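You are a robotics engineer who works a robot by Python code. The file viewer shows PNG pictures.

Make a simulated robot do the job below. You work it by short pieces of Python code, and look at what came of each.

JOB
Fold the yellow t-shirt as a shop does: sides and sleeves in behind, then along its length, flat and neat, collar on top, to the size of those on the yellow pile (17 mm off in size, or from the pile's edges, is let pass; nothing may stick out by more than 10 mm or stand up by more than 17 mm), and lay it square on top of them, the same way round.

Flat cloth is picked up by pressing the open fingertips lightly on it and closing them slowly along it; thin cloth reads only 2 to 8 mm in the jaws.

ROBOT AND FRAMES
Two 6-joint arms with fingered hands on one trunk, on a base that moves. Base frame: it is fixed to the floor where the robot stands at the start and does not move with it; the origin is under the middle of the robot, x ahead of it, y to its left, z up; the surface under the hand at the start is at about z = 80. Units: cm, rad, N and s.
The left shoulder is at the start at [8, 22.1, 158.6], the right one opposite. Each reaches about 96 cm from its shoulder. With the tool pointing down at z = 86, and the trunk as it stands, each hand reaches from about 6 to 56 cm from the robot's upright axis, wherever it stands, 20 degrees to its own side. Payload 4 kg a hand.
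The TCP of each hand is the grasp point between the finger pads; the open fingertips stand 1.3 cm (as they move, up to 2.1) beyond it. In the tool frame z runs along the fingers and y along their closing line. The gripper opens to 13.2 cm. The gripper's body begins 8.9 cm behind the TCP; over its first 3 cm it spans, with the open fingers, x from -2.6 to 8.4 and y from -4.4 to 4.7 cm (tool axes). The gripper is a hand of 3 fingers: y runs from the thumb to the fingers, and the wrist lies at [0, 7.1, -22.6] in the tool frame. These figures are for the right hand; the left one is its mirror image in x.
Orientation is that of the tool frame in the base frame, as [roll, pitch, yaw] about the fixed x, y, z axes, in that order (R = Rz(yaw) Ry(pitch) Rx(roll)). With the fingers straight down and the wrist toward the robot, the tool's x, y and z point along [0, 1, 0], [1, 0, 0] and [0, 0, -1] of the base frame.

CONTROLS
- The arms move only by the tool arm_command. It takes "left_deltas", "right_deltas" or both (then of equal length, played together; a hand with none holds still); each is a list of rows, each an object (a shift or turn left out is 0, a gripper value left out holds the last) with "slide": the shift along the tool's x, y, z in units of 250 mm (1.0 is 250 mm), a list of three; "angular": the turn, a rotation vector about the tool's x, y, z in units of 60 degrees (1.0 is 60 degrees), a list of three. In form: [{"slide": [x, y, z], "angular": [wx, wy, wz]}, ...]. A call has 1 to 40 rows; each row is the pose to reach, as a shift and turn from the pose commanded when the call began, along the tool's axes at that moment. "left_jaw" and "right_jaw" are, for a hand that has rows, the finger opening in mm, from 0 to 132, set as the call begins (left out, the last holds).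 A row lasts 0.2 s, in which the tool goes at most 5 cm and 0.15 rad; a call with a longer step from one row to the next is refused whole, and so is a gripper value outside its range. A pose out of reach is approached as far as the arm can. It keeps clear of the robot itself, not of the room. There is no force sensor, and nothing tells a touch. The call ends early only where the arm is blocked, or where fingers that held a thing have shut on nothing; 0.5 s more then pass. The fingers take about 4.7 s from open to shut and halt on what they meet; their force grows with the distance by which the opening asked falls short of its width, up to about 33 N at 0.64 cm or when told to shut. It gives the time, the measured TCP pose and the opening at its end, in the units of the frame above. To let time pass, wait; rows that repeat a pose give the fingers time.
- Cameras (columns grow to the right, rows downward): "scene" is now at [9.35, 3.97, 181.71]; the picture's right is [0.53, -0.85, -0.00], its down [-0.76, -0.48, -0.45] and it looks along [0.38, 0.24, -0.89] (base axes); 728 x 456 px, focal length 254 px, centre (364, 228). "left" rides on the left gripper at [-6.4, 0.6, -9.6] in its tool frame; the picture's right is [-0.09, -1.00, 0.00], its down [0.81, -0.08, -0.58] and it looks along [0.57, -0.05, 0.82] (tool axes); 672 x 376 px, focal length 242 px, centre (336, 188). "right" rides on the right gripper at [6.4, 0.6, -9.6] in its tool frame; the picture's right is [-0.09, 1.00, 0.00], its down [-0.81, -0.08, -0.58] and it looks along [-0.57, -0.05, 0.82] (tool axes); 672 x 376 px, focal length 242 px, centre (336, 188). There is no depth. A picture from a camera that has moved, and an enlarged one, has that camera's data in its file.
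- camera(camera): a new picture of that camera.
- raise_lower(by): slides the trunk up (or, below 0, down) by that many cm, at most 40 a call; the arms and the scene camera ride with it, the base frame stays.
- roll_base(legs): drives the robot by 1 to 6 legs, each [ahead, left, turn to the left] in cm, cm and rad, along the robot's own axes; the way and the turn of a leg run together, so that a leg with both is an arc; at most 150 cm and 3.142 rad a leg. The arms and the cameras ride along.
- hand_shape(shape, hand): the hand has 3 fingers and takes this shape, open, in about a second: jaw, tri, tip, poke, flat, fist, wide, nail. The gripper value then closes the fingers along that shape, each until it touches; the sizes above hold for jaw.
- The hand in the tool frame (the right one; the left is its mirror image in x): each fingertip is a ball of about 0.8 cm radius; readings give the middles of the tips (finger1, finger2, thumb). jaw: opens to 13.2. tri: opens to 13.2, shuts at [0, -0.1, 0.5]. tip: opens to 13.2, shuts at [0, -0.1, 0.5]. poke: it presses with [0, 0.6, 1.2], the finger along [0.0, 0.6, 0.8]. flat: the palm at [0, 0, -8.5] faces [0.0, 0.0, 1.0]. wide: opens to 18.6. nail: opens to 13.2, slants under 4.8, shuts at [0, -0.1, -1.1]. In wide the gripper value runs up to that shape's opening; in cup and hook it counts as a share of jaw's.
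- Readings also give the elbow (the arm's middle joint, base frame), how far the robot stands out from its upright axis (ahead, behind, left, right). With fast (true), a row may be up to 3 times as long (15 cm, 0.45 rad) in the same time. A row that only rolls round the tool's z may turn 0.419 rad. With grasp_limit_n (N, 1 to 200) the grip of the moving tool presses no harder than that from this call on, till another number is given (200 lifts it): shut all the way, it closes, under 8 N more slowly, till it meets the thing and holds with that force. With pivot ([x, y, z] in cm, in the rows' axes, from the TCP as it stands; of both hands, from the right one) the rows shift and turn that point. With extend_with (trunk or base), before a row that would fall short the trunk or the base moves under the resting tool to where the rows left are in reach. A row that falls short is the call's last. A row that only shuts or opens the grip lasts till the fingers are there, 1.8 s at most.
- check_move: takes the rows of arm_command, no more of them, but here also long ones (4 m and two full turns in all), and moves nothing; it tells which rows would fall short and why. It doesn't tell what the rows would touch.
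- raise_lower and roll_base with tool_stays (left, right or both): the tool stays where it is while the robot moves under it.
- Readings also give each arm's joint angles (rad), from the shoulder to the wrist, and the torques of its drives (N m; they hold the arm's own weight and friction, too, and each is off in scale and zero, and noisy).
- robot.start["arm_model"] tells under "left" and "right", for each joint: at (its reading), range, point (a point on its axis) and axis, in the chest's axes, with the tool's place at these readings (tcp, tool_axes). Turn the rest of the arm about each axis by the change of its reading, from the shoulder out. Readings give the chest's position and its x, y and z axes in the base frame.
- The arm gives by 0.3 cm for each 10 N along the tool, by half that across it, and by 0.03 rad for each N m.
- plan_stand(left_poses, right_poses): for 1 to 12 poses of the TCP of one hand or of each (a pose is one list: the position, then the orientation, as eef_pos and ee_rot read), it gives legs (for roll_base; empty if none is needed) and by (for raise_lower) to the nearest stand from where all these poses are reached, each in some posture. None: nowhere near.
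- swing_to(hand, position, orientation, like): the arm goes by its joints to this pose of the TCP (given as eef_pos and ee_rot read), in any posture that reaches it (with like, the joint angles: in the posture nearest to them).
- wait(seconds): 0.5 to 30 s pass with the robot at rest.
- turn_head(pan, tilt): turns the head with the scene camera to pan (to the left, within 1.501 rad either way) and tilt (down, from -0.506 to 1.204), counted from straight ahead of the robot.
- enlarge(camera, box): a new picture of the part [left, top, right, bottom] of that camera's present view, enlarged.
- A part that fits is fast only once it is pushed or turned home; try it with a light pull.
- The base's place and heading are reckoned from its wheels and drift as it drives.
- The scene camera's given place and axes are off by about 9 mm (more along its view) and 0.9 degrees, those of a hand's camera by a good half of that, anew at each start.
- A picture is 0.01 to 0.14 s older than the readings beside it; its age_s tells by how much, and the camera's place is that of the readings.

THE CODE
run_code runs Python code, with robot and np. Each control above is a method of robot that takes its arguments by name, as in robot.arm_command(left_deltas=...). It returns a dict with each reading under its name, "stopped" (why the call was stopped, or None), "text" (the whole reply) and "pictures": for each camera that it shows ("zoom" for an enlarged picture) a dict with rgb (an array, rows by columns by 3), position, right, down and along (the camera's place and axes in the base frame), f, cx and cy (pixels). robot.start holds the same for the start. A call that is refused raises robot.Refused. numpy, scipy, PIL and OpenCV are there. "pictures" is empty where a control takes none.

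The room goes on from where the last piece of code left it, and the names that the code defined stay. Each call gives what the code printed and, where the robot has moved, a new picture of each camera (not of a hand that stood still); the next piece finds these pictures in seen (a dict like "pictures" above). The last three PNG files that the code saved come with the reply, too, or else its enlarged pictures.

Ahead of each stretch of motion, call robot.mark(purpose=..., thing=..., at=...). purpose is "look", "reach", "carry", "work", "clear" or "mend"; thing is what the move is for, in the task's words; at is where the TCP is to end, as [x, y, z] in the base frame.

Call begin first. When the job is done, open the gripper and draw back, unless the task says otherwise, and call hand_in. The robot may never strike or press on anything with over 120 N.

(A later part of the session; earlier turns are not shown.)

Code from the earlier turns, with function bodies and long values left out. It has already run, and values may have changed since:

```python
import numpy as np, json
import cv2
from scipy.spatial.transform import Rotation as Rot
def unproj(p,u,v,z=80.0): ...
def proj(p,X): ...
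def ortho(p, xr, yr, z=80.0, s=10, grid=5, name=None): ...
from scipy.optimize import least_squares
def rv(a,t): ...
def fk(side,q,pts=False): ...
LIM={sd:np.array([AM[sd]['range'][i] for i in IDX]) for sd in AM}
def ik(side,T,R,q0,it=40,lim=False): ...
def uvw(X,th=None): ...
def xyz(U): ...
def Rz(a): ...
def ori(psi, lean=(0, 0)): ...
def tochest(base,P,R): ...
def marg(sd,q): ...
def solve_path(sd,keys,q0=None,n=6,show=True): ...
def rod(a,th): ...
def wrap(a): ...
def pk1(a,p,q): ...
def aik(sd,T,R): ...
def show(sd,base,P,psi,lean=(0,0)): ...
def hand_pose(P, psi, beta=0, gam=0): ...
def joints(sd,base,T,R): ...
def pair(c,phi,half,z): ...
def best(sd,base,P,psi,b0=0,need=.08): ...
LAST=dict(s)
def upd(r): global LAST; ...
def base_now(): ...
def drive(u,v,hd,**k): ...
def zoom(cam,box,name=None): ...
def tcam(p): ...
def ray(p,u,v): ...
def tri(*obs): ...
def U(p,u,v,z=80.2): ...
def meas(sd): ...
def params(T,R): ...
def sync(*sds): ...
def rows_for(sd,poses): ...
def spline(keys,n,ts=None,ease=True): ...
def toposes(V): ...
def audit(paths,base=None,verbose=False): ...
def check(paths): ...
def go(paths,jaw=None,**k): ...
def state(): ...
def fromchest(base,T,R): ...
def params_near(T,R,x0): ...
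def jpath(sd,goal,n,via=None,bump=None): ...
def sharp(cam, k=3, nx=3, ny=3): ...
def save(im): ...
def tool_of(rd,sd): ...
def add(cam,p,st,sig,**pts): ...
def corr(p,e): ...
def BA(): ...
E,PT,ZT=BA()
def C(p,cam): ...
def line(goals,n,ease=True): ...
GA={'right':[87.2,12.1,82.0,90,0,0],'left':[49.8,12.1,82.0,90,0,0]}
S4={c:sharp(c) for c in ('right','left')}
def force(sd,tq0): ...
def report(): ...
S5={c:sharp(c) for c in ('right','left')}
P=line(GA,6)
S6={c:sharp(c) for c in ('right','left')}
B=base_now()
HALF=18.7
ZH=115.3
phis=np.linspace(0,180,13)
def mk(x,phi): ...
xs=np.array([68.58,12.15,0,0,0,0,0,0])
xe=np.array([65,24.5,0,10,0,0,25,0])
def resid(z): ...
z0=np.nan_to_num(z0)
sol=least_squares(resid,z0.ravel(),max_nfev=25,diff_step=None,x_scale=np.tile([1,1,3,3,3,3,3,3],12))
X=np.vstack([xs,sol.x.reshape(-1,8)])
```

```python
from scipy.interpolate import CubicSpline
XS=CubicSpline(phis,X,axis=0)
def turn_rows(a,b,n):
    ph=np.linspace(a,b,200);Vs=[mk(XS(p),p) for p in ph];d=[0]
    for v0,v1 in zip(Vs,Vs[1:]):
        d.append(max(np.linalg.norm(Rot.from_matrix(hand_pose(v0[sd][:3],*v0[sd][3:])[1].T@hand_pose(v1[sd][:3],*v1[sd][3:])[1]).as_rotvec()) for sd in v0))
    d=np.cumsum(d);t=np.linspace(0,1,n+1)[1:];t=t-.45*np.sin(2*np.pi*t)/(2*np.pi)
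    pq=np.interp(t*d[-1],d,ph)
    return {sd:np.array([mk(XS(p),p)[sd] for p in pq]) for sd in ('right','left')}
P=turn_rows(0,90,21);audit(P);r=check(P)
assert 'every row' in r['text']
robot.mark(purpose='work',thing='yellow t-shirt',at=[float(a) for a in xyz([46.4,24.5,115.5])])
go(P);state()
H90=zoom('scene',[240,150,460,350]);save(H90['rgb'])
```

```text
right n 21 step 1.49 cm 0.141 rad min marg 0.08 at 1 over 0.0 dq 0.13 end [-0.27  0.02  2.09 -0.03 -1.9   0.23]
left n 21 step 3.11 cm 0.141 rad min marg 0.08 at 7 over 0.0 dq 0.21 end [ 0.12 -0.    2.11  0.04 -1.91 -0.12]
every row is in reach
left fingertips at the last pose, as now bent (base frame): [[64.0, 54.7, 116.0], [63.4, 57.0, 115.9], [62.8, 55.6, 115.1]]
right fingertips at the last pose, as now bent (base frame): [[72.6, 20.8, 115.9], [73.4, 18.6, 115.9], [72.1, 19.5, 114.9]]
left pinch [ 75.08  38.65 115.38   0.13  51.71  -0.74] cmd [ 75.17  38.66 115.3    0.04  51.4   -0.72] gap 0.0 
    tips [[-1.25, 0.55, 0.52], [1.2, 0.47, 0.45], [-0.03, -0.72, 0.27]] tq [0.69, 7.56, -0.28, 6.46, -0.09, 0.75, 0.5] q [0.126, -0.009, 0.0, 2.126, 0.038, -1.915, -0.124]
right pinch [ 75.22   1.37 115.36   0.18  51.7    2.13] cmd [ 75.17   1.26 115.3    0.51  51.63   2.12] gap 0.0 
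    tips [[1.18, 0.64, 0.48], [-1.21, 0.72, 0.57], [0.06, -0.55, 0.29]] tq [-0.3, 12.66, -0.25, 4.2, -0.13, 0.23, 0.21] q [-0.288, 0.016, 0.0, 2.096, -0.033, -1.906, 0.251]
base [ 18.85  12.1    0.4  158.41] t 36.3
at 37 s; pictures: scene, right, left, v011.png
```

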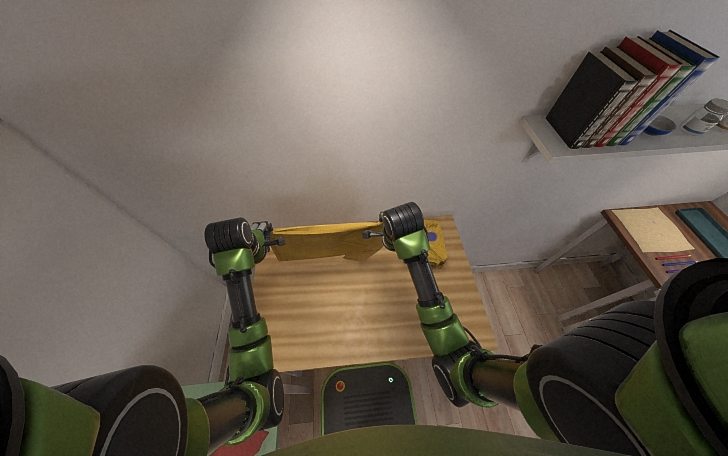

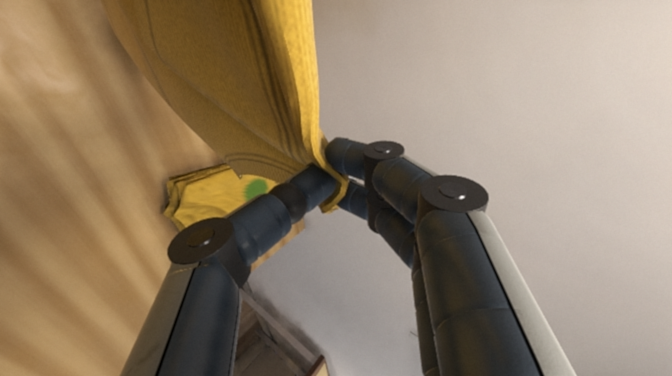

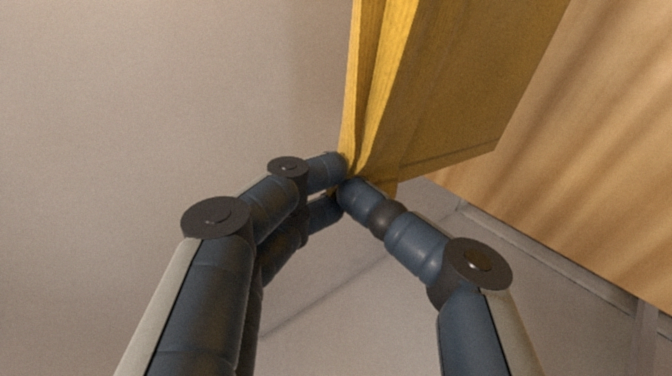

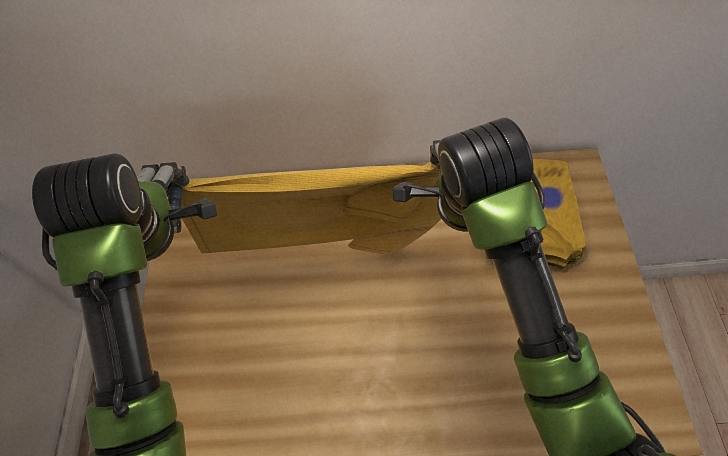

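```python
def vplane(p,u,vr,zr,s=20):
    H=int((zr[1]-zr[0])*s);W=int((vr[1]-vr[0])*s)
    Z,Vv=np.meshgrid(zr[1]-(np.arange(H)+.5)/s,vr[1]-(np.arange(W)+.5)/s,indexing='ij')
    uv,a=proj(p,np.stack([np.full_like(Z,u),Vv,Z],-1))
    im=cv2.remap(np.ascontiguousarray(p['rgb']),(uv[...,0]-.5).astype(np.float32),(uv[...,1]-.5).astype(np.float32),cv2.INTER_CUBIC)
    im=np.clip(im.astype(float)*1.6,0,255).astype(np.uint8)
    for zq in range(int(zr[0]),int(zr[1]),5): cv2.putText(im,'- %d'%zq,(0,int((zr[1]-zq)*s)+4),0,.45,(0,255,255),1)
    return im
H90b=zoom('scene',[262,215,392,275]);save(np.clip(H90b['rgb']*1.5,0,255).astype(np.uint8))
save(vplane(C(H90b,'scene'),75,(-8,46),(75,120)))
print(tri((corr(seen['left'],E['left']),495,151),(corr(H90,E['scene']),202,253)))
```

```text
(array([74.83, 40.92, 95.08]), array([0., 0.]))
at 37 s; pictures: v012.png, v013.png
```

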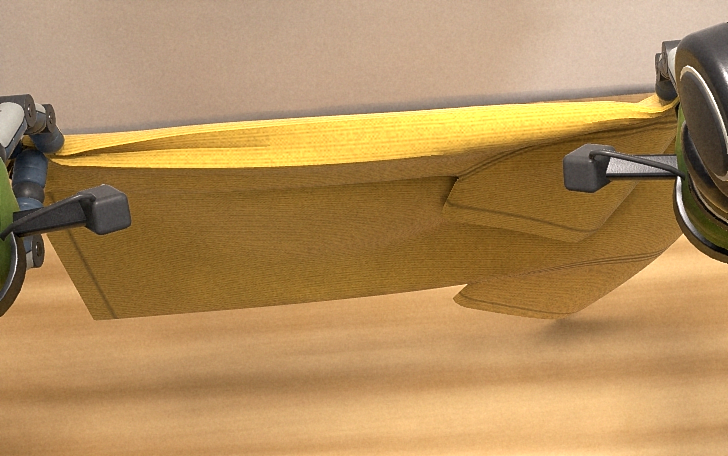

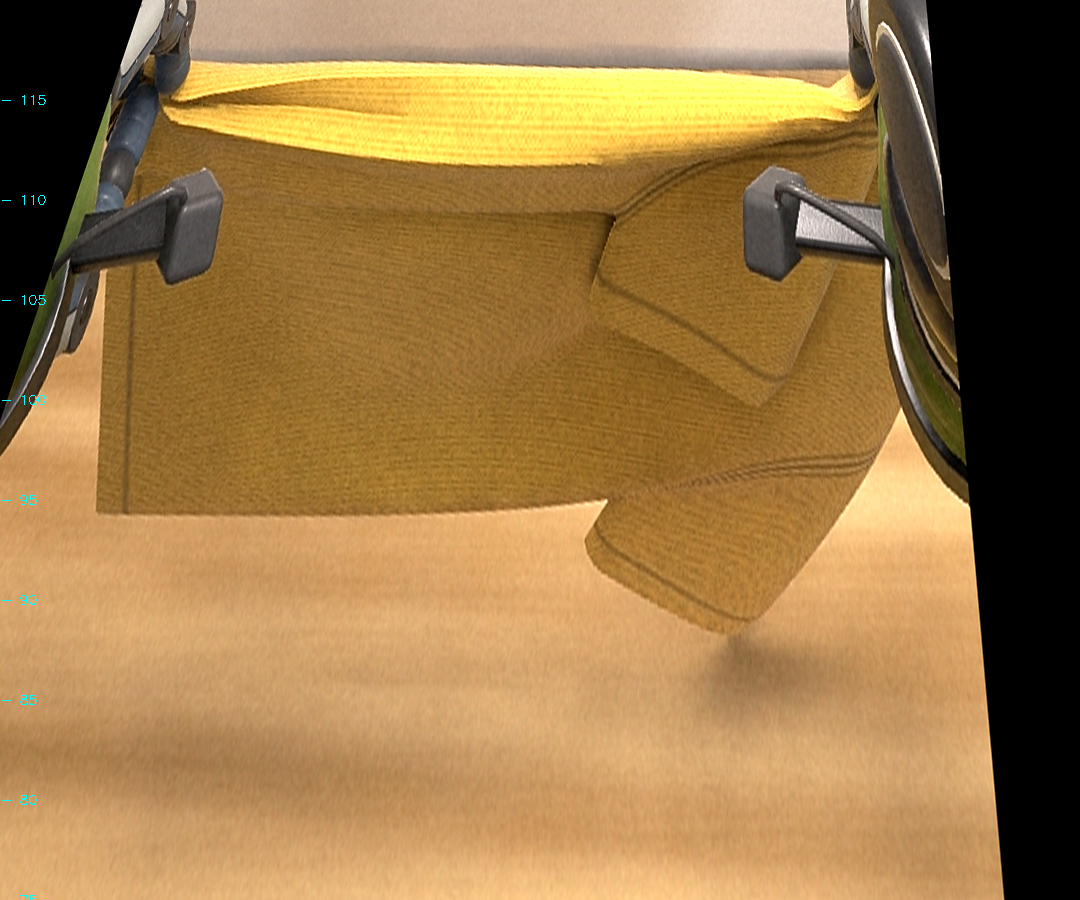

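```python
ZT=80.2
def UC(p,cam,u,v,z=80.4): return unproj(C(p,cam),u,v,z)
print('flap hem corner before',UC(S4['left'],'left',1372,657),'after',UC(S5['left'],'left',1303,645))
print('shR before',UC(S4['right'],'right',727,535),'after',UC(S5['right'],'right',822,545))
print('neck before',UC(S4['right'],'right',1560,372),'after',UC(S5['right'],'right',1445,392))
P=turn_rows(90,180,20);audit(P);r=check(P)
assert 'every row' in r['text']
go(P);state()
save(zoom('scene',[240,150,460,370])['rgb'])
```

```text
flap hem corner before [47.31  4.64 80.4 ] after [48.09  6.59 80.4 ]
shR before [87.77  6.88 80.4 ] after [87.74  9.   80.4 ]
neck before [85.98 21.57 80.4 ] after [85.89 19.39 80.4 ]
right n 20 step 3.18 cm 0.132 rad min marg 0.09 at 9 over 0.0 dq 0.20 end [-1.06  0.09  2.13  0.19 -1.77  2.69]
left n 20 step 1.50 cm 0.125 rad min marg 0.09 at 19 over 0.0 dq 0.11 end [-0.03  0.55  1.41 -0.02 -1.92 -1.53]
left hand would fall short: row 17, 18, 19 (row 17: the arm would meet the other arm; short by 0.7 cm and 0.035 rad; another posture of the arm reaches the last pose; with extend_with the robot looks for a place from which the rows are in reach)
right hand would fall short: row 18, 19 (row 18: the arm would meet the other arm; short by 1.1 cm and 0.07 rad; another posture of the arm reaches the last pose; with extend_with the robot looks for a place from which the rows are in reach)
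left fingertips at the last pose, as now bent (base frame): [[74.2, 43.4, 115.9], [76.5, 44.1, 115.9], [75.1, 44.7, 115.3]]
right fingertips at the last pose, as now bent (base frame): [[40.4, 34.9, 115.5], [38.1, 34.2, 115.2], [38.9, 35.8, 115.3]]
Traceback (most recent call last):
  File "code29", line 8, in <module>
    assert 'every row' in r['text']
           ^^^^^^^^^^^^^^^^^^^^^^^^
AssertionError
at 37 s; pictures: scene
```

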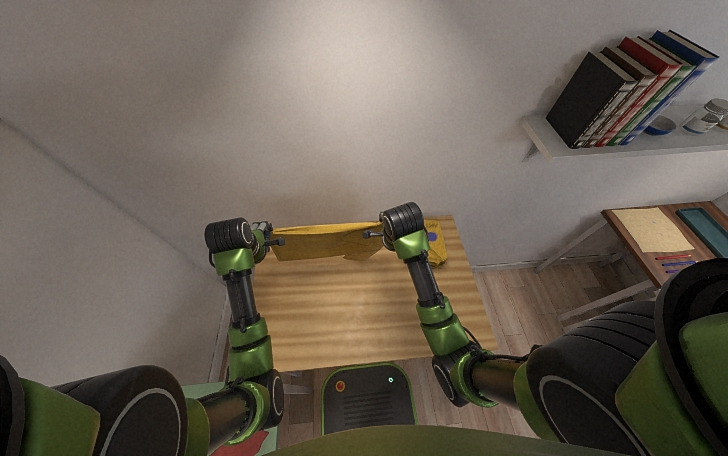

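```python
def segd(a,b,c,d):
    t=np.linspace(0,1,15)[:,None];A=a+(b-a)*t;Cc=c+(d-c)*t
    return np.linalg.norm(A[:,None]-Cc[None],axis=2).min()
def clearance(base,vr,vl):
    L={}
    for sd,v in (('right',vr),('left',vl)):
        T,R=hand_pose(v[:3],*v[3:]);q,ov=joints(sd,base,T,R);t,r,Pj,A=fk(sd,q,True)
        L[sd]=[(Pj[1],Pj[2]),(Pj[2],Pj[4]),(Pj[4],t+r@[0,0,-11])],marg(sd,q),ov
    return round(min(segd(*a,*b) for a in L['right'][0] for b in L['left'][0]),1),[round(float(L[sd][k]),2) for sd in L for k in (1,2)]
for i in range(13,20): print(i+1,clearance(B,P['right'][i],P['left'][i]))
def laypose(cf,phi,sn,z,bR,bL,gR=0,gL=0,half=HALF):
    n_=np.array([np.sin(np.radians(phi)),np.cos(np.radians(phi))]);pp=pair(np.array(cf)+sn*n_,phi,half,z)
    return {'right':np.r_[pp['right'],90-phi,bR,gR],'left':np.r_[pp['left'],90-phi,bL,gL]}
for phi in (165,155,145):
  for cf in [(63,13),(63,19)]:
    print('phi',phi,cf)
    for nm,zc,a in [('start',158.4,(0,115,25,45,15,0)),('p1 end',158.4,(18,98,15,35,0,0)),('p1 end',141,(18,98,30,45,10,0)),('mid',141,(9,90,40,45,0,0)),('end',141,(0,81.8,45,45,0,0)),('out',141,(-4,83,45,45,0,0))]:
        v=laypose(cf,phi,*a);print('  ',nm,zc,clearance(B[:3]+(zc,),v['right'],v['left']))
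```

```text
14 (np.float64(15.3), [0.11, 0.0, 0.09, 0.0])
15 (np.float64(13.7), [0.12, 0.0, 0.09, 0.0])
16 (np.float64(12.2), [0.14, 0.0, 0.09, 0.0])
17 (np.float64(11.0), [0.16, 0.0, 0.09, 0.0])
18 (np.float64(10.0), [0.19, 0.0, 0.09, 0.0])
19 (np.float64(9.2), [0.21, 0.0, 0.09, 0.0])
20 (np.float64(8.4), [0.24, 0.0, 0.09, 0.0])
phi 165 (63, 13)
   start 158.4 (np.float64(21.1), [0.07, 0.0, 0.05, 0.0])
   p1 end 158.4 (np.float64(32.4), [0.23, 0.0, 0.18, 1.52])
   p1 end 141 (np.float64(29.1), [-0.04, 0.0, 0.23, 0.0])
   mid 141 (np.float64(20.5), [0.09, 0.0, 0.33, 0.0])
   end 141 (np.float64(14.4), [0.27, 0.0, 0.49, 0.0])
   out 141 (np.float64(11.4), [0.23, 0.0, 0.43, 0.0])
phi 165 (63, 19)
   start 158.4 (np.float64(17.3), [0.13, 0.0, 0.03, 0.0])
   p1 end 158.4 (np.float64(29.7), [0.33, 0.0, 0.47, 0.0])
   p1 end 141 (np.float64(26.1), [0.01, 0.0, 0.18, 0.0])
   mid 141 (np.float64(17.1), [0.07, 0.0, 0.3, 0.0])
   end 141 (np.float64(10.7), [0.27, 0.0, 0.48, 0.0])
   out 141 (np.float64(7.6), [0.24, 0.0, 0.42, 0.0])
phi 155 (63, 13)
   start 158.4 (np.float64(25.4), [0.0, 0.0, 0.02, 0.0])
   p1 end 158.4 (np.float64(34.2), [0.1, 0.0, 0.18, 0.74])
   p1 end 141 (np.float64(32.3), [-0.11, 0.0, 0.21, 0.0])
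   mid 141 (np.float64(24.5), [0.1, 0.0, 0.3, 0.0])
   end 141 (np.float64(18.4), [0.29, 0.0, 0.46, 0.0])
   out 141 (np.float64(15.7), [0.24, 0.0, 0.39, 0.0])
phi 155 (63, 19)
   start 158.4 (np.float64(21.4), [0.12, 0.0, 0.01, 0.0])
   p1 end 158.4 (np.float64(31.8), [0.19, 0.0, 0.55, 0.0])
   p1 end 141 (np.float64(29.5), [-0.07, 0.0, 0.17, 0.0])
   mid 141 (np.float64(21.3), [0.07, 0.0, 0.28, 0.0])
   end 141 (np.float64(14.3), [0.27, 0.0, 0.45, 0.0])
   out 141 (np.float64(11.3), [0.24, 0.0, 0.39, 0.0])
phi 145 (63, 13)
   start 158.4 (np.float64(29.6), [-0.03, 0.0, -0.01, 0.0])
   p1 end 158.4 (np.float64(35.4), [0.01, 0.0, 0.45, 0.0])
   p1 end 141 (np.float64(35.0), [-0.2, 0.0, 0.18, 0.0])
   mid 141 (np.float64(28.1), [0.1, 0.0, 0.27, 0.0])
   end 141 (np.float64(22.5), [0.33, 0.0, 0.43, 0.0])
   out 141 (np.float64(20.2), [0.27, 0.0, 0.37, 0.0])
phi 145 (63, 19)
   start 158.4 (np.float64(25.6), [0.06, 0.0, -0.02, 0.0])
   p1 end 158.4 (np.float64(33.7), [0.08, 0.0, 0.57, 0.0])
   p1 end 141 (np.float64(32.6), [-0.15, 0.0, 0.15, 0.0])
   mid 141 (np.float64(25.1), [0.08, 0.0, 0.25, 0.0])
   end 141 (np.float64(18.4), [0.29, 0.0, 0.42, 0.0])
   out 141 (np.float64(15.6), [0.25, 0.0, 0.37, 0.0])
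at 37 s; pictures: none, as the robot has not moved
```

```python
PHI=160;CF=np.array([63.,13.5]);NN=np.array([np.sin(np.radians(PHI)),np.cos(np.radians(PHI))]);DD=np.array([np.cos(np.radians(PHI)),-np.sin(np.radians(PHI))])
xs=XS(90).copy();phis=np.linspace(90,PHI,7);xe=np.r_[CF-4.5*NN,0,20,0,0,40,0]
z0=np.array([xs+(xe-xs)*t for t in np.linspace(0,1,7)[1:]]);z0[:,4]=15;z0[:,6]=52
sol=least_squares(resid,z0.ravel(),max_nfev=30,x_scale=np.tile([1,1,3,3,3,3,3,3],6));X=np.vstack([xs,sol.x.reshape(-1,8)]);print(sol.cost);print(np.c_[phis,X])
XS=CubicSpline(phis,X,axis=0)
P=turn_rows(90,PHI,17);audit(P);r=check(P)
assert 'every row' in r['text']
go(P);state()
save(zoom('scene',[240,150,460,370])['rgb'])
```

```text
20.3857443432265
[[ 90.    75.17  19.96   0.51  51.63   2.12   0.04  51.4   -0.72]
 [101.67  72.83  19.37   0.8   52.18   3.21   0.05  51.39  -0.31]
 [113.33  70.5   18.81   1.17  51.98   5.91   0.07  51.63   0.  ]
 [125.    68.19  18.35   1.54  49.71  10.67   0.08  51.95   0.24]
 [136.67  65.92  18.02   1.5   43.32  15.64   0.07  52.31   0.52]
 [148.33  63.7   17.85   0.71  33.12  16.35   0.05  52.69   0.96]
 [160.    61.49  17.72   0.    23.1   12.26   0.01  53.12   1.6 ]]
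right n 17 step 3.29 cm 0.116 rad min marg 0.09 at 10 over 0.0 dq 0.20 end [-1.08 -0.24  2.46  0.12 -1.9   2.25]
left n 17 step 1.66 cm 0.118 rad min marg 0.09 at 4 over 0.0 dq 0.10 end [ 0.05  0.29  1.72  0.23 -1.92 -1.17]
every row is in reach
left fingertips at the last pose, as now bent (base frame): [[70.0, 41.6, 116.0], [71.9, 43.1, 115.9], [70.4, 43.1, 115.2]]
right fingertips at the last pose, as now bent (base frame): [[41.1, 22.1, 115.8], [39.3, 20.5, 115.2], [39.5, 22.3, 115.2]]
left pinch [ 79.01  24.11 115.48 -70.24  53.19   1.72] cmd [ 79.07  24.11 115.3  -69.99  53.12   1.6 ] gap 0.0 
    tips [[-1.25, 0.55, 0.52], [1.2, 0.47, 0.45], [-0.05, -0.64, 0.17]] tq [1.05, 14.0, -0.14, 6.51, 0.38, 0.47, 0.51] q [0.056, 0.286, 0.0, 1.738, 0.229, -1.929, -1.178]
right pinch [ 43.99  11.57 115.22 -70.21  22.98  12.4 ] cmd [ 43.92  11.32 115.3  -70.    23.1   12.26] gap 0.0 
    tips [[1.19, 0.41, 0.46], [-1.23, 0.62, 0.48], [0.06, -0.55, 0.29]] tq [-0.31, 4.64, -0.26, 4.24, 0.14, 0.09, 0.07] q [-1.093, -0.23, 0.0, 2.454, 0.11, -1.888, 2.264]
base [ 18.85  12.1    0.4  158.41] t 41.5
at 42 s; pictures: scene, right, left, v014.png
```

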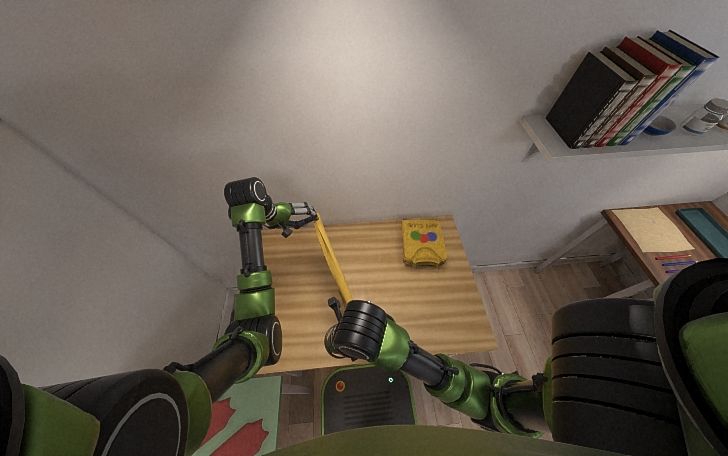

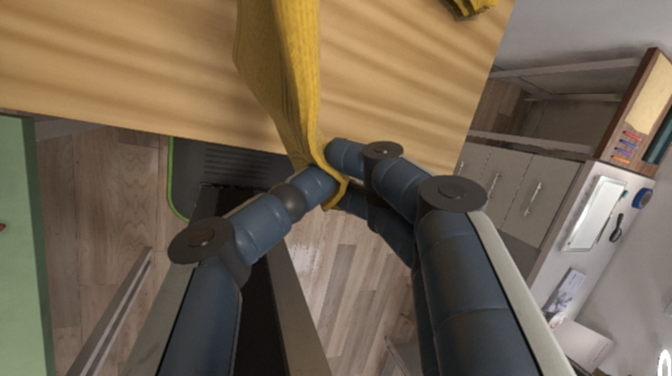

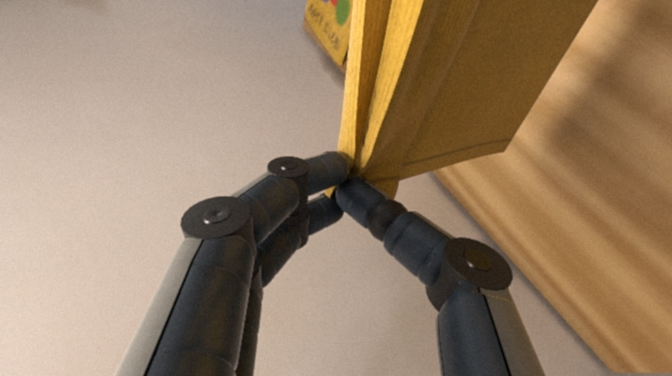

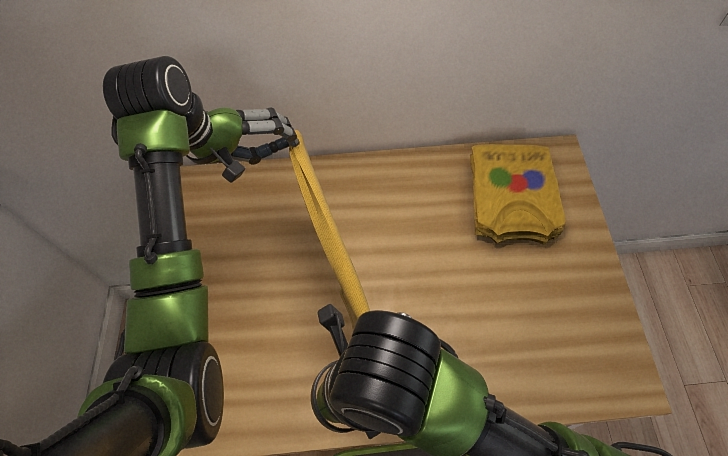

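```python
def tool_pt(p,sd,u,v,x):
    T,R=tool_of(LAST,sd);o,d=ray(corr(p,E[sd]),u,v);o=R.T@(o-T);d=R.T@d;return o+d*(x-o[0])/d[0]
print('thumb DIP',tool_pt(seen['left'],'left',385,212,0),'PIP',tool_pt(seen['left'],'left',480,260,-1.1),'finger DIP',tool_pt(seen['left'],'left',286,163,-2.1),'PIP',tool_pt(seen['left'],'left',215,213,-2.3))
def laypath(keys,n,ts=None):
    V=spline(keys,n,ts);L=[laypose(CF+v[6]*DD,PHI,*v[:6]) for v in V]
    return {sd:np.array([l[sd] for l in L]) for sd in ('right','left')}
K1=[(-4.5,115.3,23.1,53.1,12.3,1.6,0),(-3,112,23,52,12,2,0),(6,103.8,22,46,8,5,0),(15.5,95.8,22,42,4,8,0)]
P=laypath(K1,18,[0,.17,.58,1]);audit(P);r=check(P)
assert 'every row' in r['text']
robot.mark(purpose='work',thing='yellow t-shirt',at=[float(a) for a in xyz(P['right'][-1][:3])])
go(P);state()
L1=zoom('scene',[270,200,450,370]);save(L1['rgb'])
```

```text
thumb DIP [ 0.   -2.15 -1.01] PIP [-1.1  -4.39 -4.32] finger DIP [-2.1   2.21 -1.12] PIP [-2.3   3.49 -4.44]
right n 18 step 2.84 cm 0.019 rad min marg 0.11 at 0 over 0.0 dq 0.11 end [-0.16 -0.44  2.03  0.32 -1.6   1.36]
left n 18 step 2.84 cm 0.028 rad min marg 0.10 at 0 over 0.0 dq 0.09 end [-0.39  0.6   0.71 -0.05 -1.22 -0.74]
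every row is in reach
left fingertips at the last pose, as now bent (base frame): [[81.3, 24.9, 96.3], [83.1, 26.5, 96.5], [81.6, 26.6, 95.9]]
right fingertips at the last pose, as now bent (base frame): [[52.3, 5.5, 96.1], [50.4, 4.1, 96.0], [50.7, 5.8, 95.8]]
left pinch [ 85.92   5.3   95.98 -70.21  42.19   8.29] cmd [ 85.87   5.33  95.8  -70.    42.     8.  ] gap 0.0 
    tips [[-1.25, 0.55, 0.52], [1.2, 0.47, 0.45], [-0.05, -0.64, 0.17]] tq [1.55, 18.73, -0.3, 6.24, 0.02, 0.55, 0.51] q [-0.382, 0.579, 0.0, 0.766, -0.052, -1.239, -0.742]
right pinch [ 50.77  -7.4   95.77 -70.29  22.09   4.27] cmd [ 50.73  -7.46  95.8  -70.    22.     4.  ] gap 0.0 
    tips [[1.19, 0.41, 0.46], [-1.23, 0.62, 0.48], [0.06, -0.55, 0.29]] tq [-0.18, -0.44, -0.26, 4.53, 0.22, -0.14, 0.18] q [-0.18, -0.449, 0.0, 2.039, 0.318, -1.58, 1.382]
base [ 18.85  12.1    0.4  158.41] t 46.5
at 47 s; pictures: scene, right, left, v015.png
```

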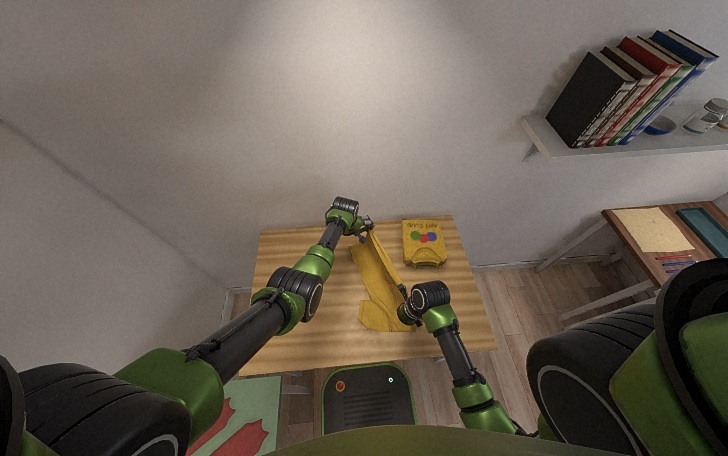

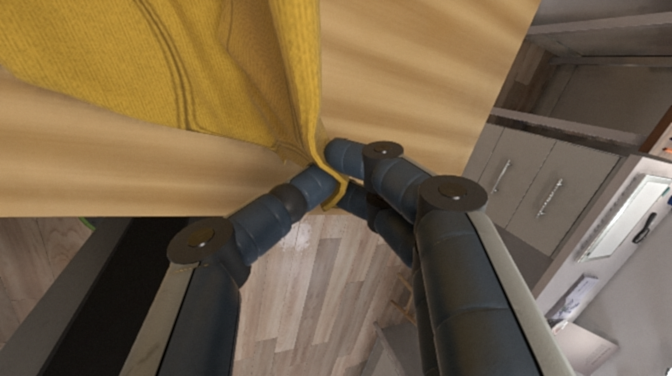

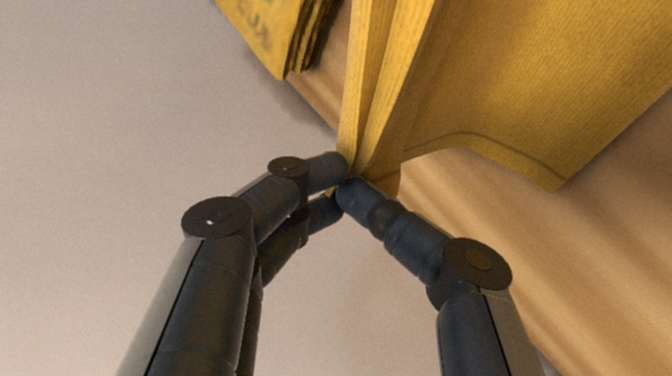

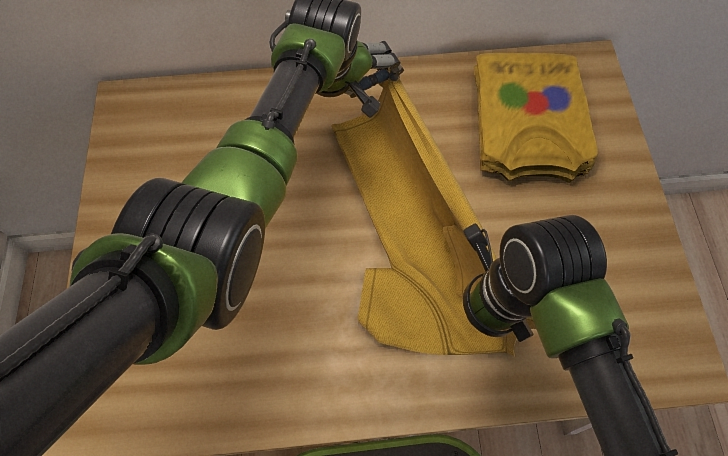

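```python
def lcam(p,cam):
    # camera in lay axes: first axis along the shirt toward the hem (-DD), second toward the left (-NN), origin CF
    q=C(p,cam);M=np.array([[-DD[0],-DD[1],0],[-NN[0],-NN[1],0],[0,0,1]])
    q['position']=M@(q['position']-np.r_[CF,0])
    for k in ('right','down','along'): q[k]=M@q[k]
    return q
L1a=zoom('scene',[340,225,430,340]);L1b=zoom('scene',[345,285,425,340]);save(L1b['rgb'])
SL={c:sharp(c) for c in ('right','left')}
a=ortho(lcam(L1a,'scene'),(-28,26),(-24,6),z=80.4,s=18,grid=2)
b=ortho(lcam(SL['left'],'left'),(-28,26),(-24,6),z=80.4,s=18,grid=2)
c=ortho(lcam(SL['right'],'right'),(-28,26),(-24,6),z=80.4,s=18,grid=2)
save(np.hstack([a,b,c]))
```

```text
at 47 s; pictures: v016.png, v017.png
```

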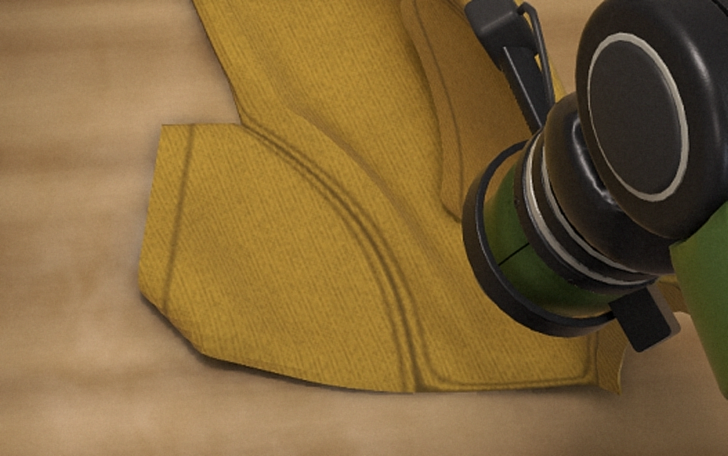

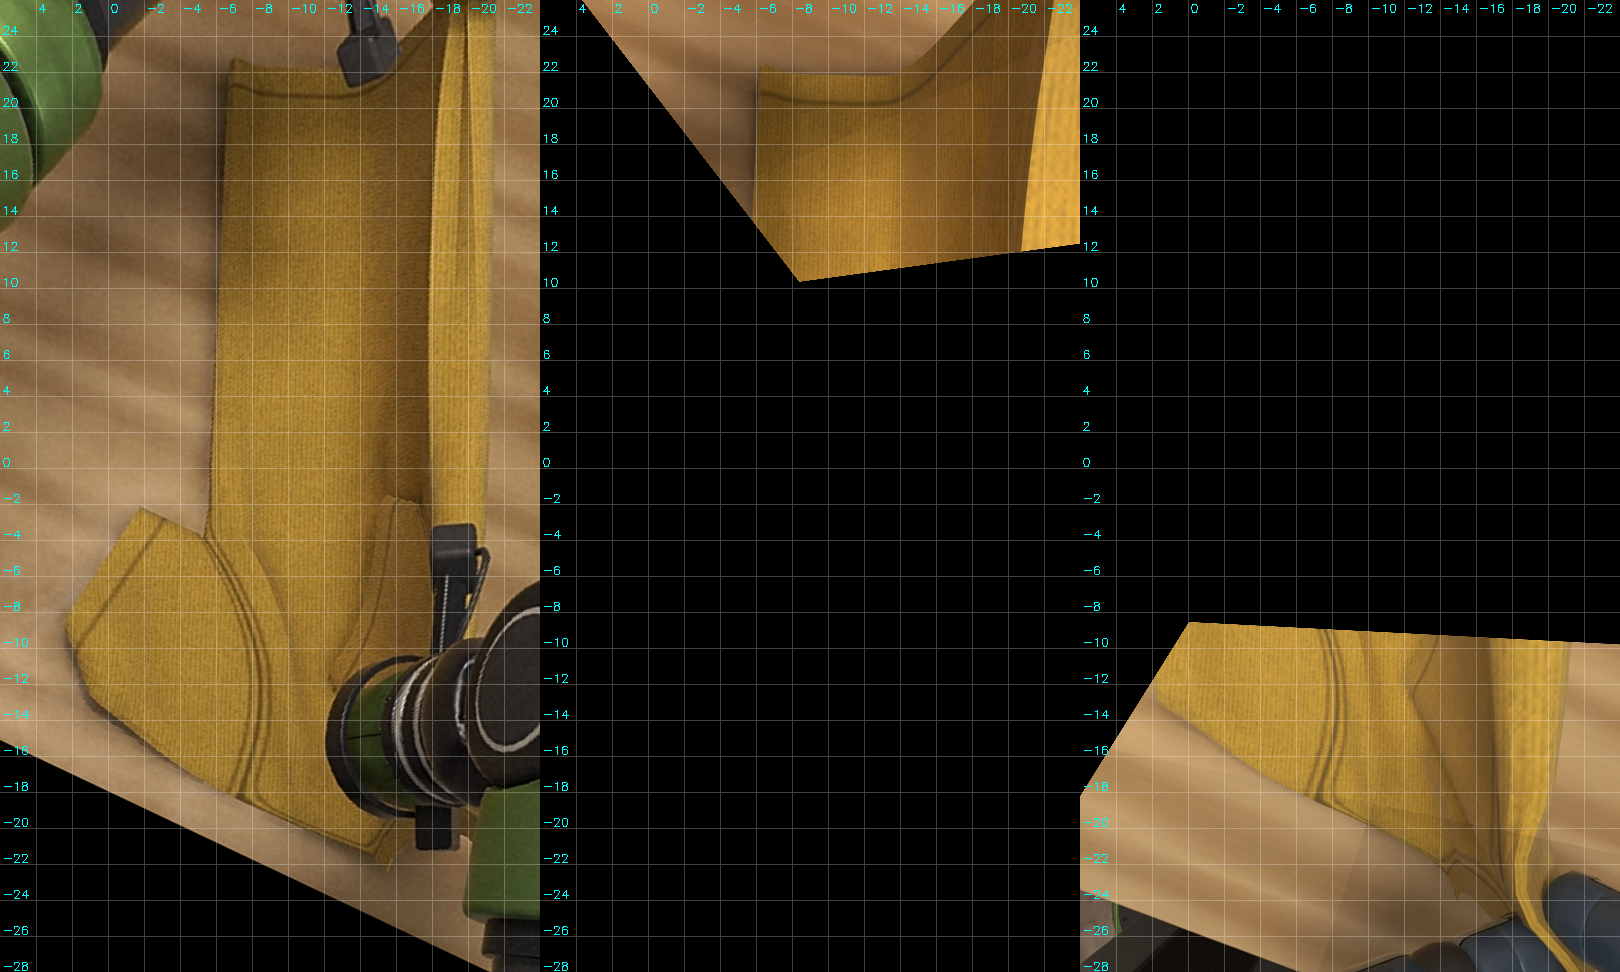

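```python
def shift(p0,p1,cam,ur,vr,m=4):
    a=cv2.cvtColor(ortho(C(p0,cam),ur,vr,z=80.4,s=40,grid=0),cv2.COLOR_RGB2GRAY).astype(np.float32)
    b=cv2.cvtColor(ortho(C(p1,cam),(ur[0]-1,ur[1]+1),(vr[0]-m,vr[1]+m),z=80.4,s=40,grid=0),cv2.COLOR_RGB2GRAY).astype(np.float32)
    hp=lambda x:cv2.GaussianBlur(x,(0,0),1)-cv2.GaussianBlur(x,(0,0),6)
    R_=cv2.matchTemplate(hp(b),hp(a),cv2.TM_CCOEFF_NORMED);i,j=np.unravel_index(R_.argmax(),R_.shape);return 1-i/40,m-j/40,R_.max()
print('body shift at hem',shift(S4['left'],S5['left'],'left',(51,55),(19,23)),'at shoulder',shift(S4['right'],S5['right'],'right',(82,85.5),(19,23)))
for nm,a in [('now',(15.5,95.8,22,42,4,8)),('drag',(20.5,95.8,20,42,6,8)),('mid',(8,89,32,40,0,0)),('end',(0,82.2,38,38,0,0)),('out',(-4,83,38,38,0,0))]:
    v=laypose(CF,PHI,*a);print(nm,clearance(B[:3]+(150,),v['right'],v['left']))
upd(robot.raise_lower(by=-8.4,tool_stays='both'));sync();state()
P=laypath([(15.5,95.8,22,42,4,8,0),(20.5,95.8,20,42,6,8,0)],7);audit(P);r=check(P)
assert 'every row' in r['text']
go(P);state()
L2a=zoom('scene',[340,215,450,345]);save(L2a['rgb'])
save(ortho(lcam(L2a,'scene'),(-28,26),(-28,6),z=80.4,s=18,grid=2))
```

```text
body shift at hem (np.float64(-0.07499999999999996), np.float64(-2.45), np.float32(0.83965605)) at shoulder (np.float64(-0.07499999999999996), np.float64(-2.2), np.float32(0.9656679))
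now (np.float64(29.2), [0.17, 0.0, 0.49, 0.0])
drag (np.float64(31.7), [0.1, 0.0, 0.58, 0.0])
mid (np.float64(24.2), [0.41, 0.0, 0.55, 0.0])
end (np.float64(21.3), [0.57, 0.0, 0.7, 0.0])
out (np.float64(18.3), [0.55, 0.0, 0.63, 0.0])
left pinch [ 85.88   5.31  96.01 -70.18  42.08   8.27] cmd [ 85.88   5.31  96.01 -70.18  42.08   8.27] gap 0.0 
    tips [[-1.25, 0.55, 0.52], [1.2, 0.47, 0.45], [-0.05, -0.64, 0.17]] tq [0.76, 17.99, -0.21, 6.56, 0.04, 0.78, 0.53] q [-0.382, 0.517, 0.0, 1.127, -0.049, -1.536, -0.757]
right pinch [ 50.82  -7.38  95.84 -70.29  22.09   4.27] cmd [ 50.82  -7.38  95.84 -70.29  22.09   4.27] gap 0.0 
    tips [[1.19, 0.41, 0.46], [-1.23, 0.62, 0.48], [0.06, -0.55, 0.29]] tq [-0.53, 0.65, -0.16, 4.33, 0.15, -0.13, 0.22] q [-0.18, -0.438, 0.0, 2.283, 0.328, -1.819, 1.463]
base [ 18.85  12.1    0.4  149.93] t 48.8
right n 7 step 1.13 cm 0.011 rad min marg 0.09 at 6 over 0.0 dq 0.06 end [ 0.11 -0.4   2.25  0.37 -1.91  1.19]
left n 7 step 1.13 cm 0.004 rad min marg 0.49 at 0 over 0.0 dq 0.05 end [-0.45  0.66  0.87 -0.05 -1.43 -0.68]
every row is in reach
left fingertips at the last pose, as now bent (base frame): [[84.1, 20.8, 96.1], [85.9, 22.4, 96.3], [84.4, 22.5, 95.7]]
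right fingertips at the last pose, as now bent (base frame): [[55.0, 1.3, 96.1], [53.1, -0.2, 95.9], [53.4, 1.5, 95.8]]
left pinch [ 87.58   0.65  95.78 -69.73  41.89   7.63] cmd [ 87.58   0.63  95.8  -70.    42.     8.  ] gap 0.0 
    tips [[-1.25, 0.55, 0.52], [1.2, 0.47, 0.45], [-0.05, -0.64, 0.17]] tq [1.05, 19.76, -0.28, 6.82, -0.09, 0.67, 0.54] q [-0.443, 0.649, 0.0, 0.897, -0.052, -1.452, -0.691]
right pinch [ 52.38 -12.12  95.68 -70.21  19.99   5.79] cmd [ 52.44 -12.16  95.8  -70.    20.     6.  ] gap 0.0 
    tips [[1.19, 0.41, 0.46], [-1.23, 0.62, 0.48], [0.06, -0.55, 0.29]] tq [-0.61, 1.41, -0.35, 4.35, 0.15, -0.09, 0.26] q [0.086, -0.412, 0.0, 2.26, 0.372, -1.899, 1.208]
base [ 18.85  12.1    0.4  149.95] t 51.8
at 52 s; pictures: scene, right, left, v018.png, v019.png
```

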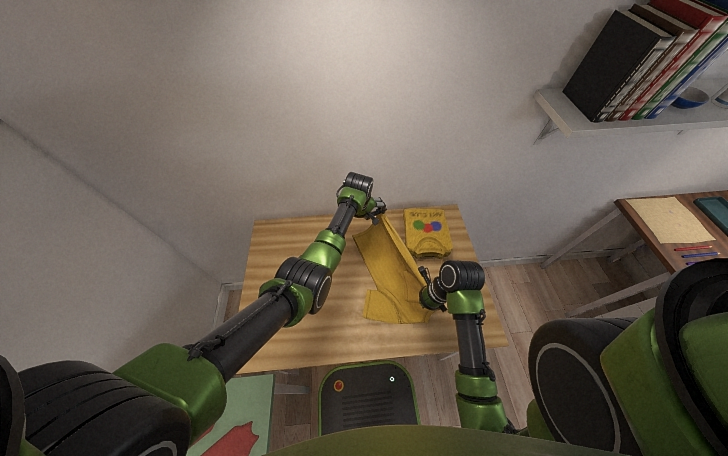

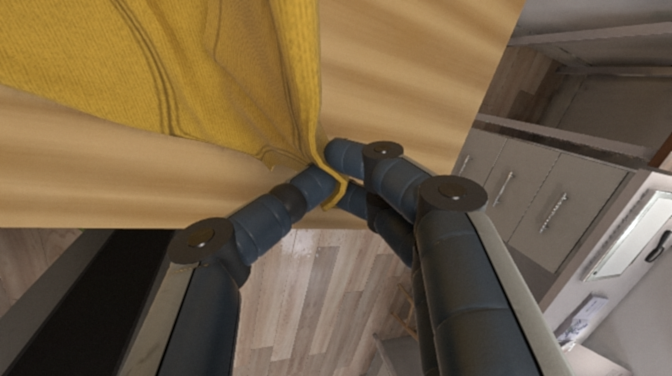

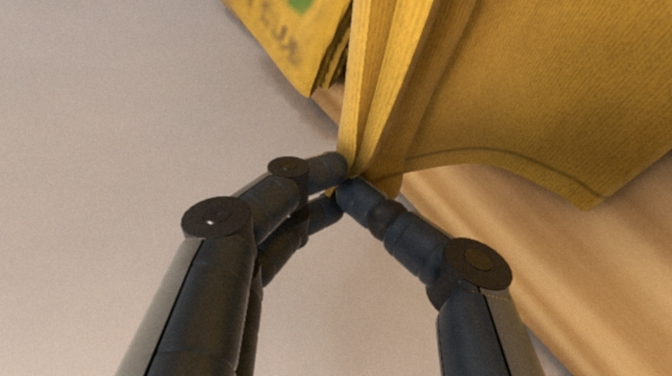

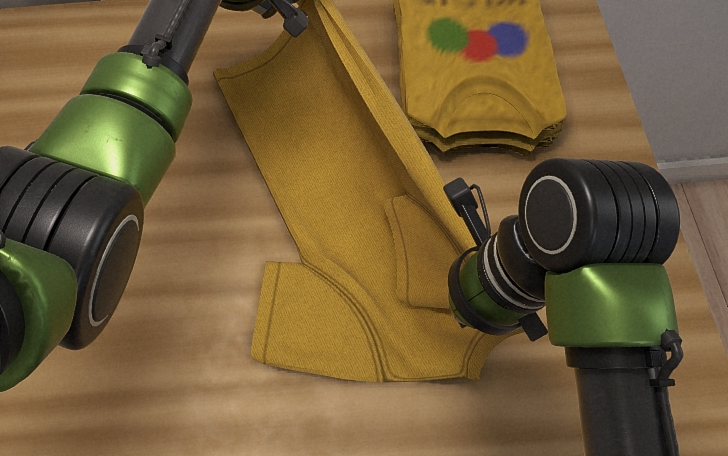

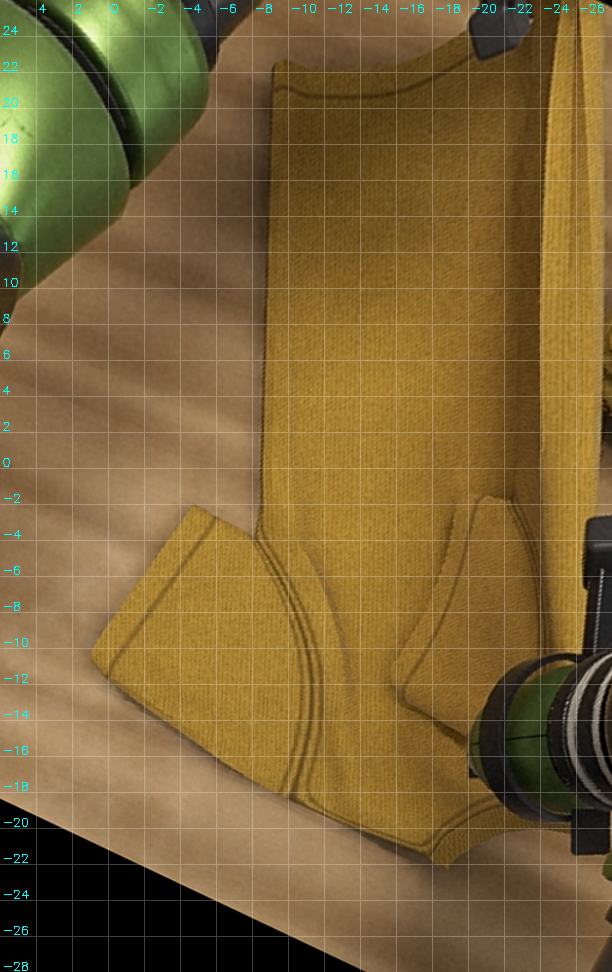

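```python
K2=[(20.5,95.8,20,42,6,8,0),(16,96.9,22,42,5,5,0),(12.3,95.2,26,42,3,3,0),(6,89.6,35,42,0,0,0),(1.3,84.6,42,42,0,0,0)]
P=laypath(K2,22,[0,.2,.38,.72,1]);audit(P);r=check(P)
assert 'every row' in r['text']
robot.mark(purpose='work',thing='yellow t-shirt',at=[float(a) for a in xyz(laypose(CF,PHI,-1,82.4,42,42)['right'][:3])])
go(P);state()
L3a=zoom('scene',[310,215,440,355]);save(L3a['rgb'])
SL3={c:sharp(c) for c in ('right','left')}
save(np.hstack([ortho(lcam(p,c),(-28,26),(-22,8),z=81,s=18,grid=2) for p,c in ((L3a,'scene'),(SL3['left'],'left'),(SL3['right'],'right'))]))
```

```text
right n 22 step 1.85 cm 0.037 rad min marg 0.10 at 0 over 0.0 dq 0.10 end [-1.02 -0.22  1.73 -0.03 -1.53  2.25]
left n 22 step 1.83 cm 0.015 rad min marg 0.43 at 7 over 0.0 dq 0.03 end [-0.13  0.41  0.96  0.03 -1.35 -1.1 ]
every row is in reach
left fingertips at the last pose, as now bent (base frame): [[73.3, 36.8, 85.0], [75.2, 38.2, 85.0], [73.6, 38.4, 84.5]]
right fingertips at the last pose, as now bent (base frame): [[44.2, 17.3, 84.9], [42.3, 15.9, 85.0], [42.7, 17.4, 84.3]]
left pinch [ 80.99  18.68  84.59 -69.85  41.69  -0.23] cmd [ 81.02  18.67  84.6  -70.    42.     0.  ] gap 0.0 
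    tips [[-1.25, 0.55, 0.52], [1.2, 0.47, 0.45], [-0.05, -0.64, 0.17]] tq [0.51, 14.96, -0.23, 6.51, 0.16, 0.4, 0.53] q [-0.127, 0.401, 0.0, 0.979, 0.028, -1.368, -1.11]
right pinch [ 45.85   5.93  84.49 -69.68  42.09  -0.23] cmd [ 45.87   5.88  84.6  -70.    42.     0.  ] gap 0.0 
    tips [[1.19, 0.41, 0.46], [-1.23, 0.62, 0.48], [0.06, -0.55, 0.29]] tq [0.27, 6.15, -0.15, 4.16, 0.02, -0.21, 0.12] q [-1.03, -0.215, 0.0, 1.719, -0.028, -1.529, 2.26]
base [ 18.85  12.1    0.4  149.95] t 57.6
at 58 s; pictures: scene, right, left, v020.png, v021.png
```

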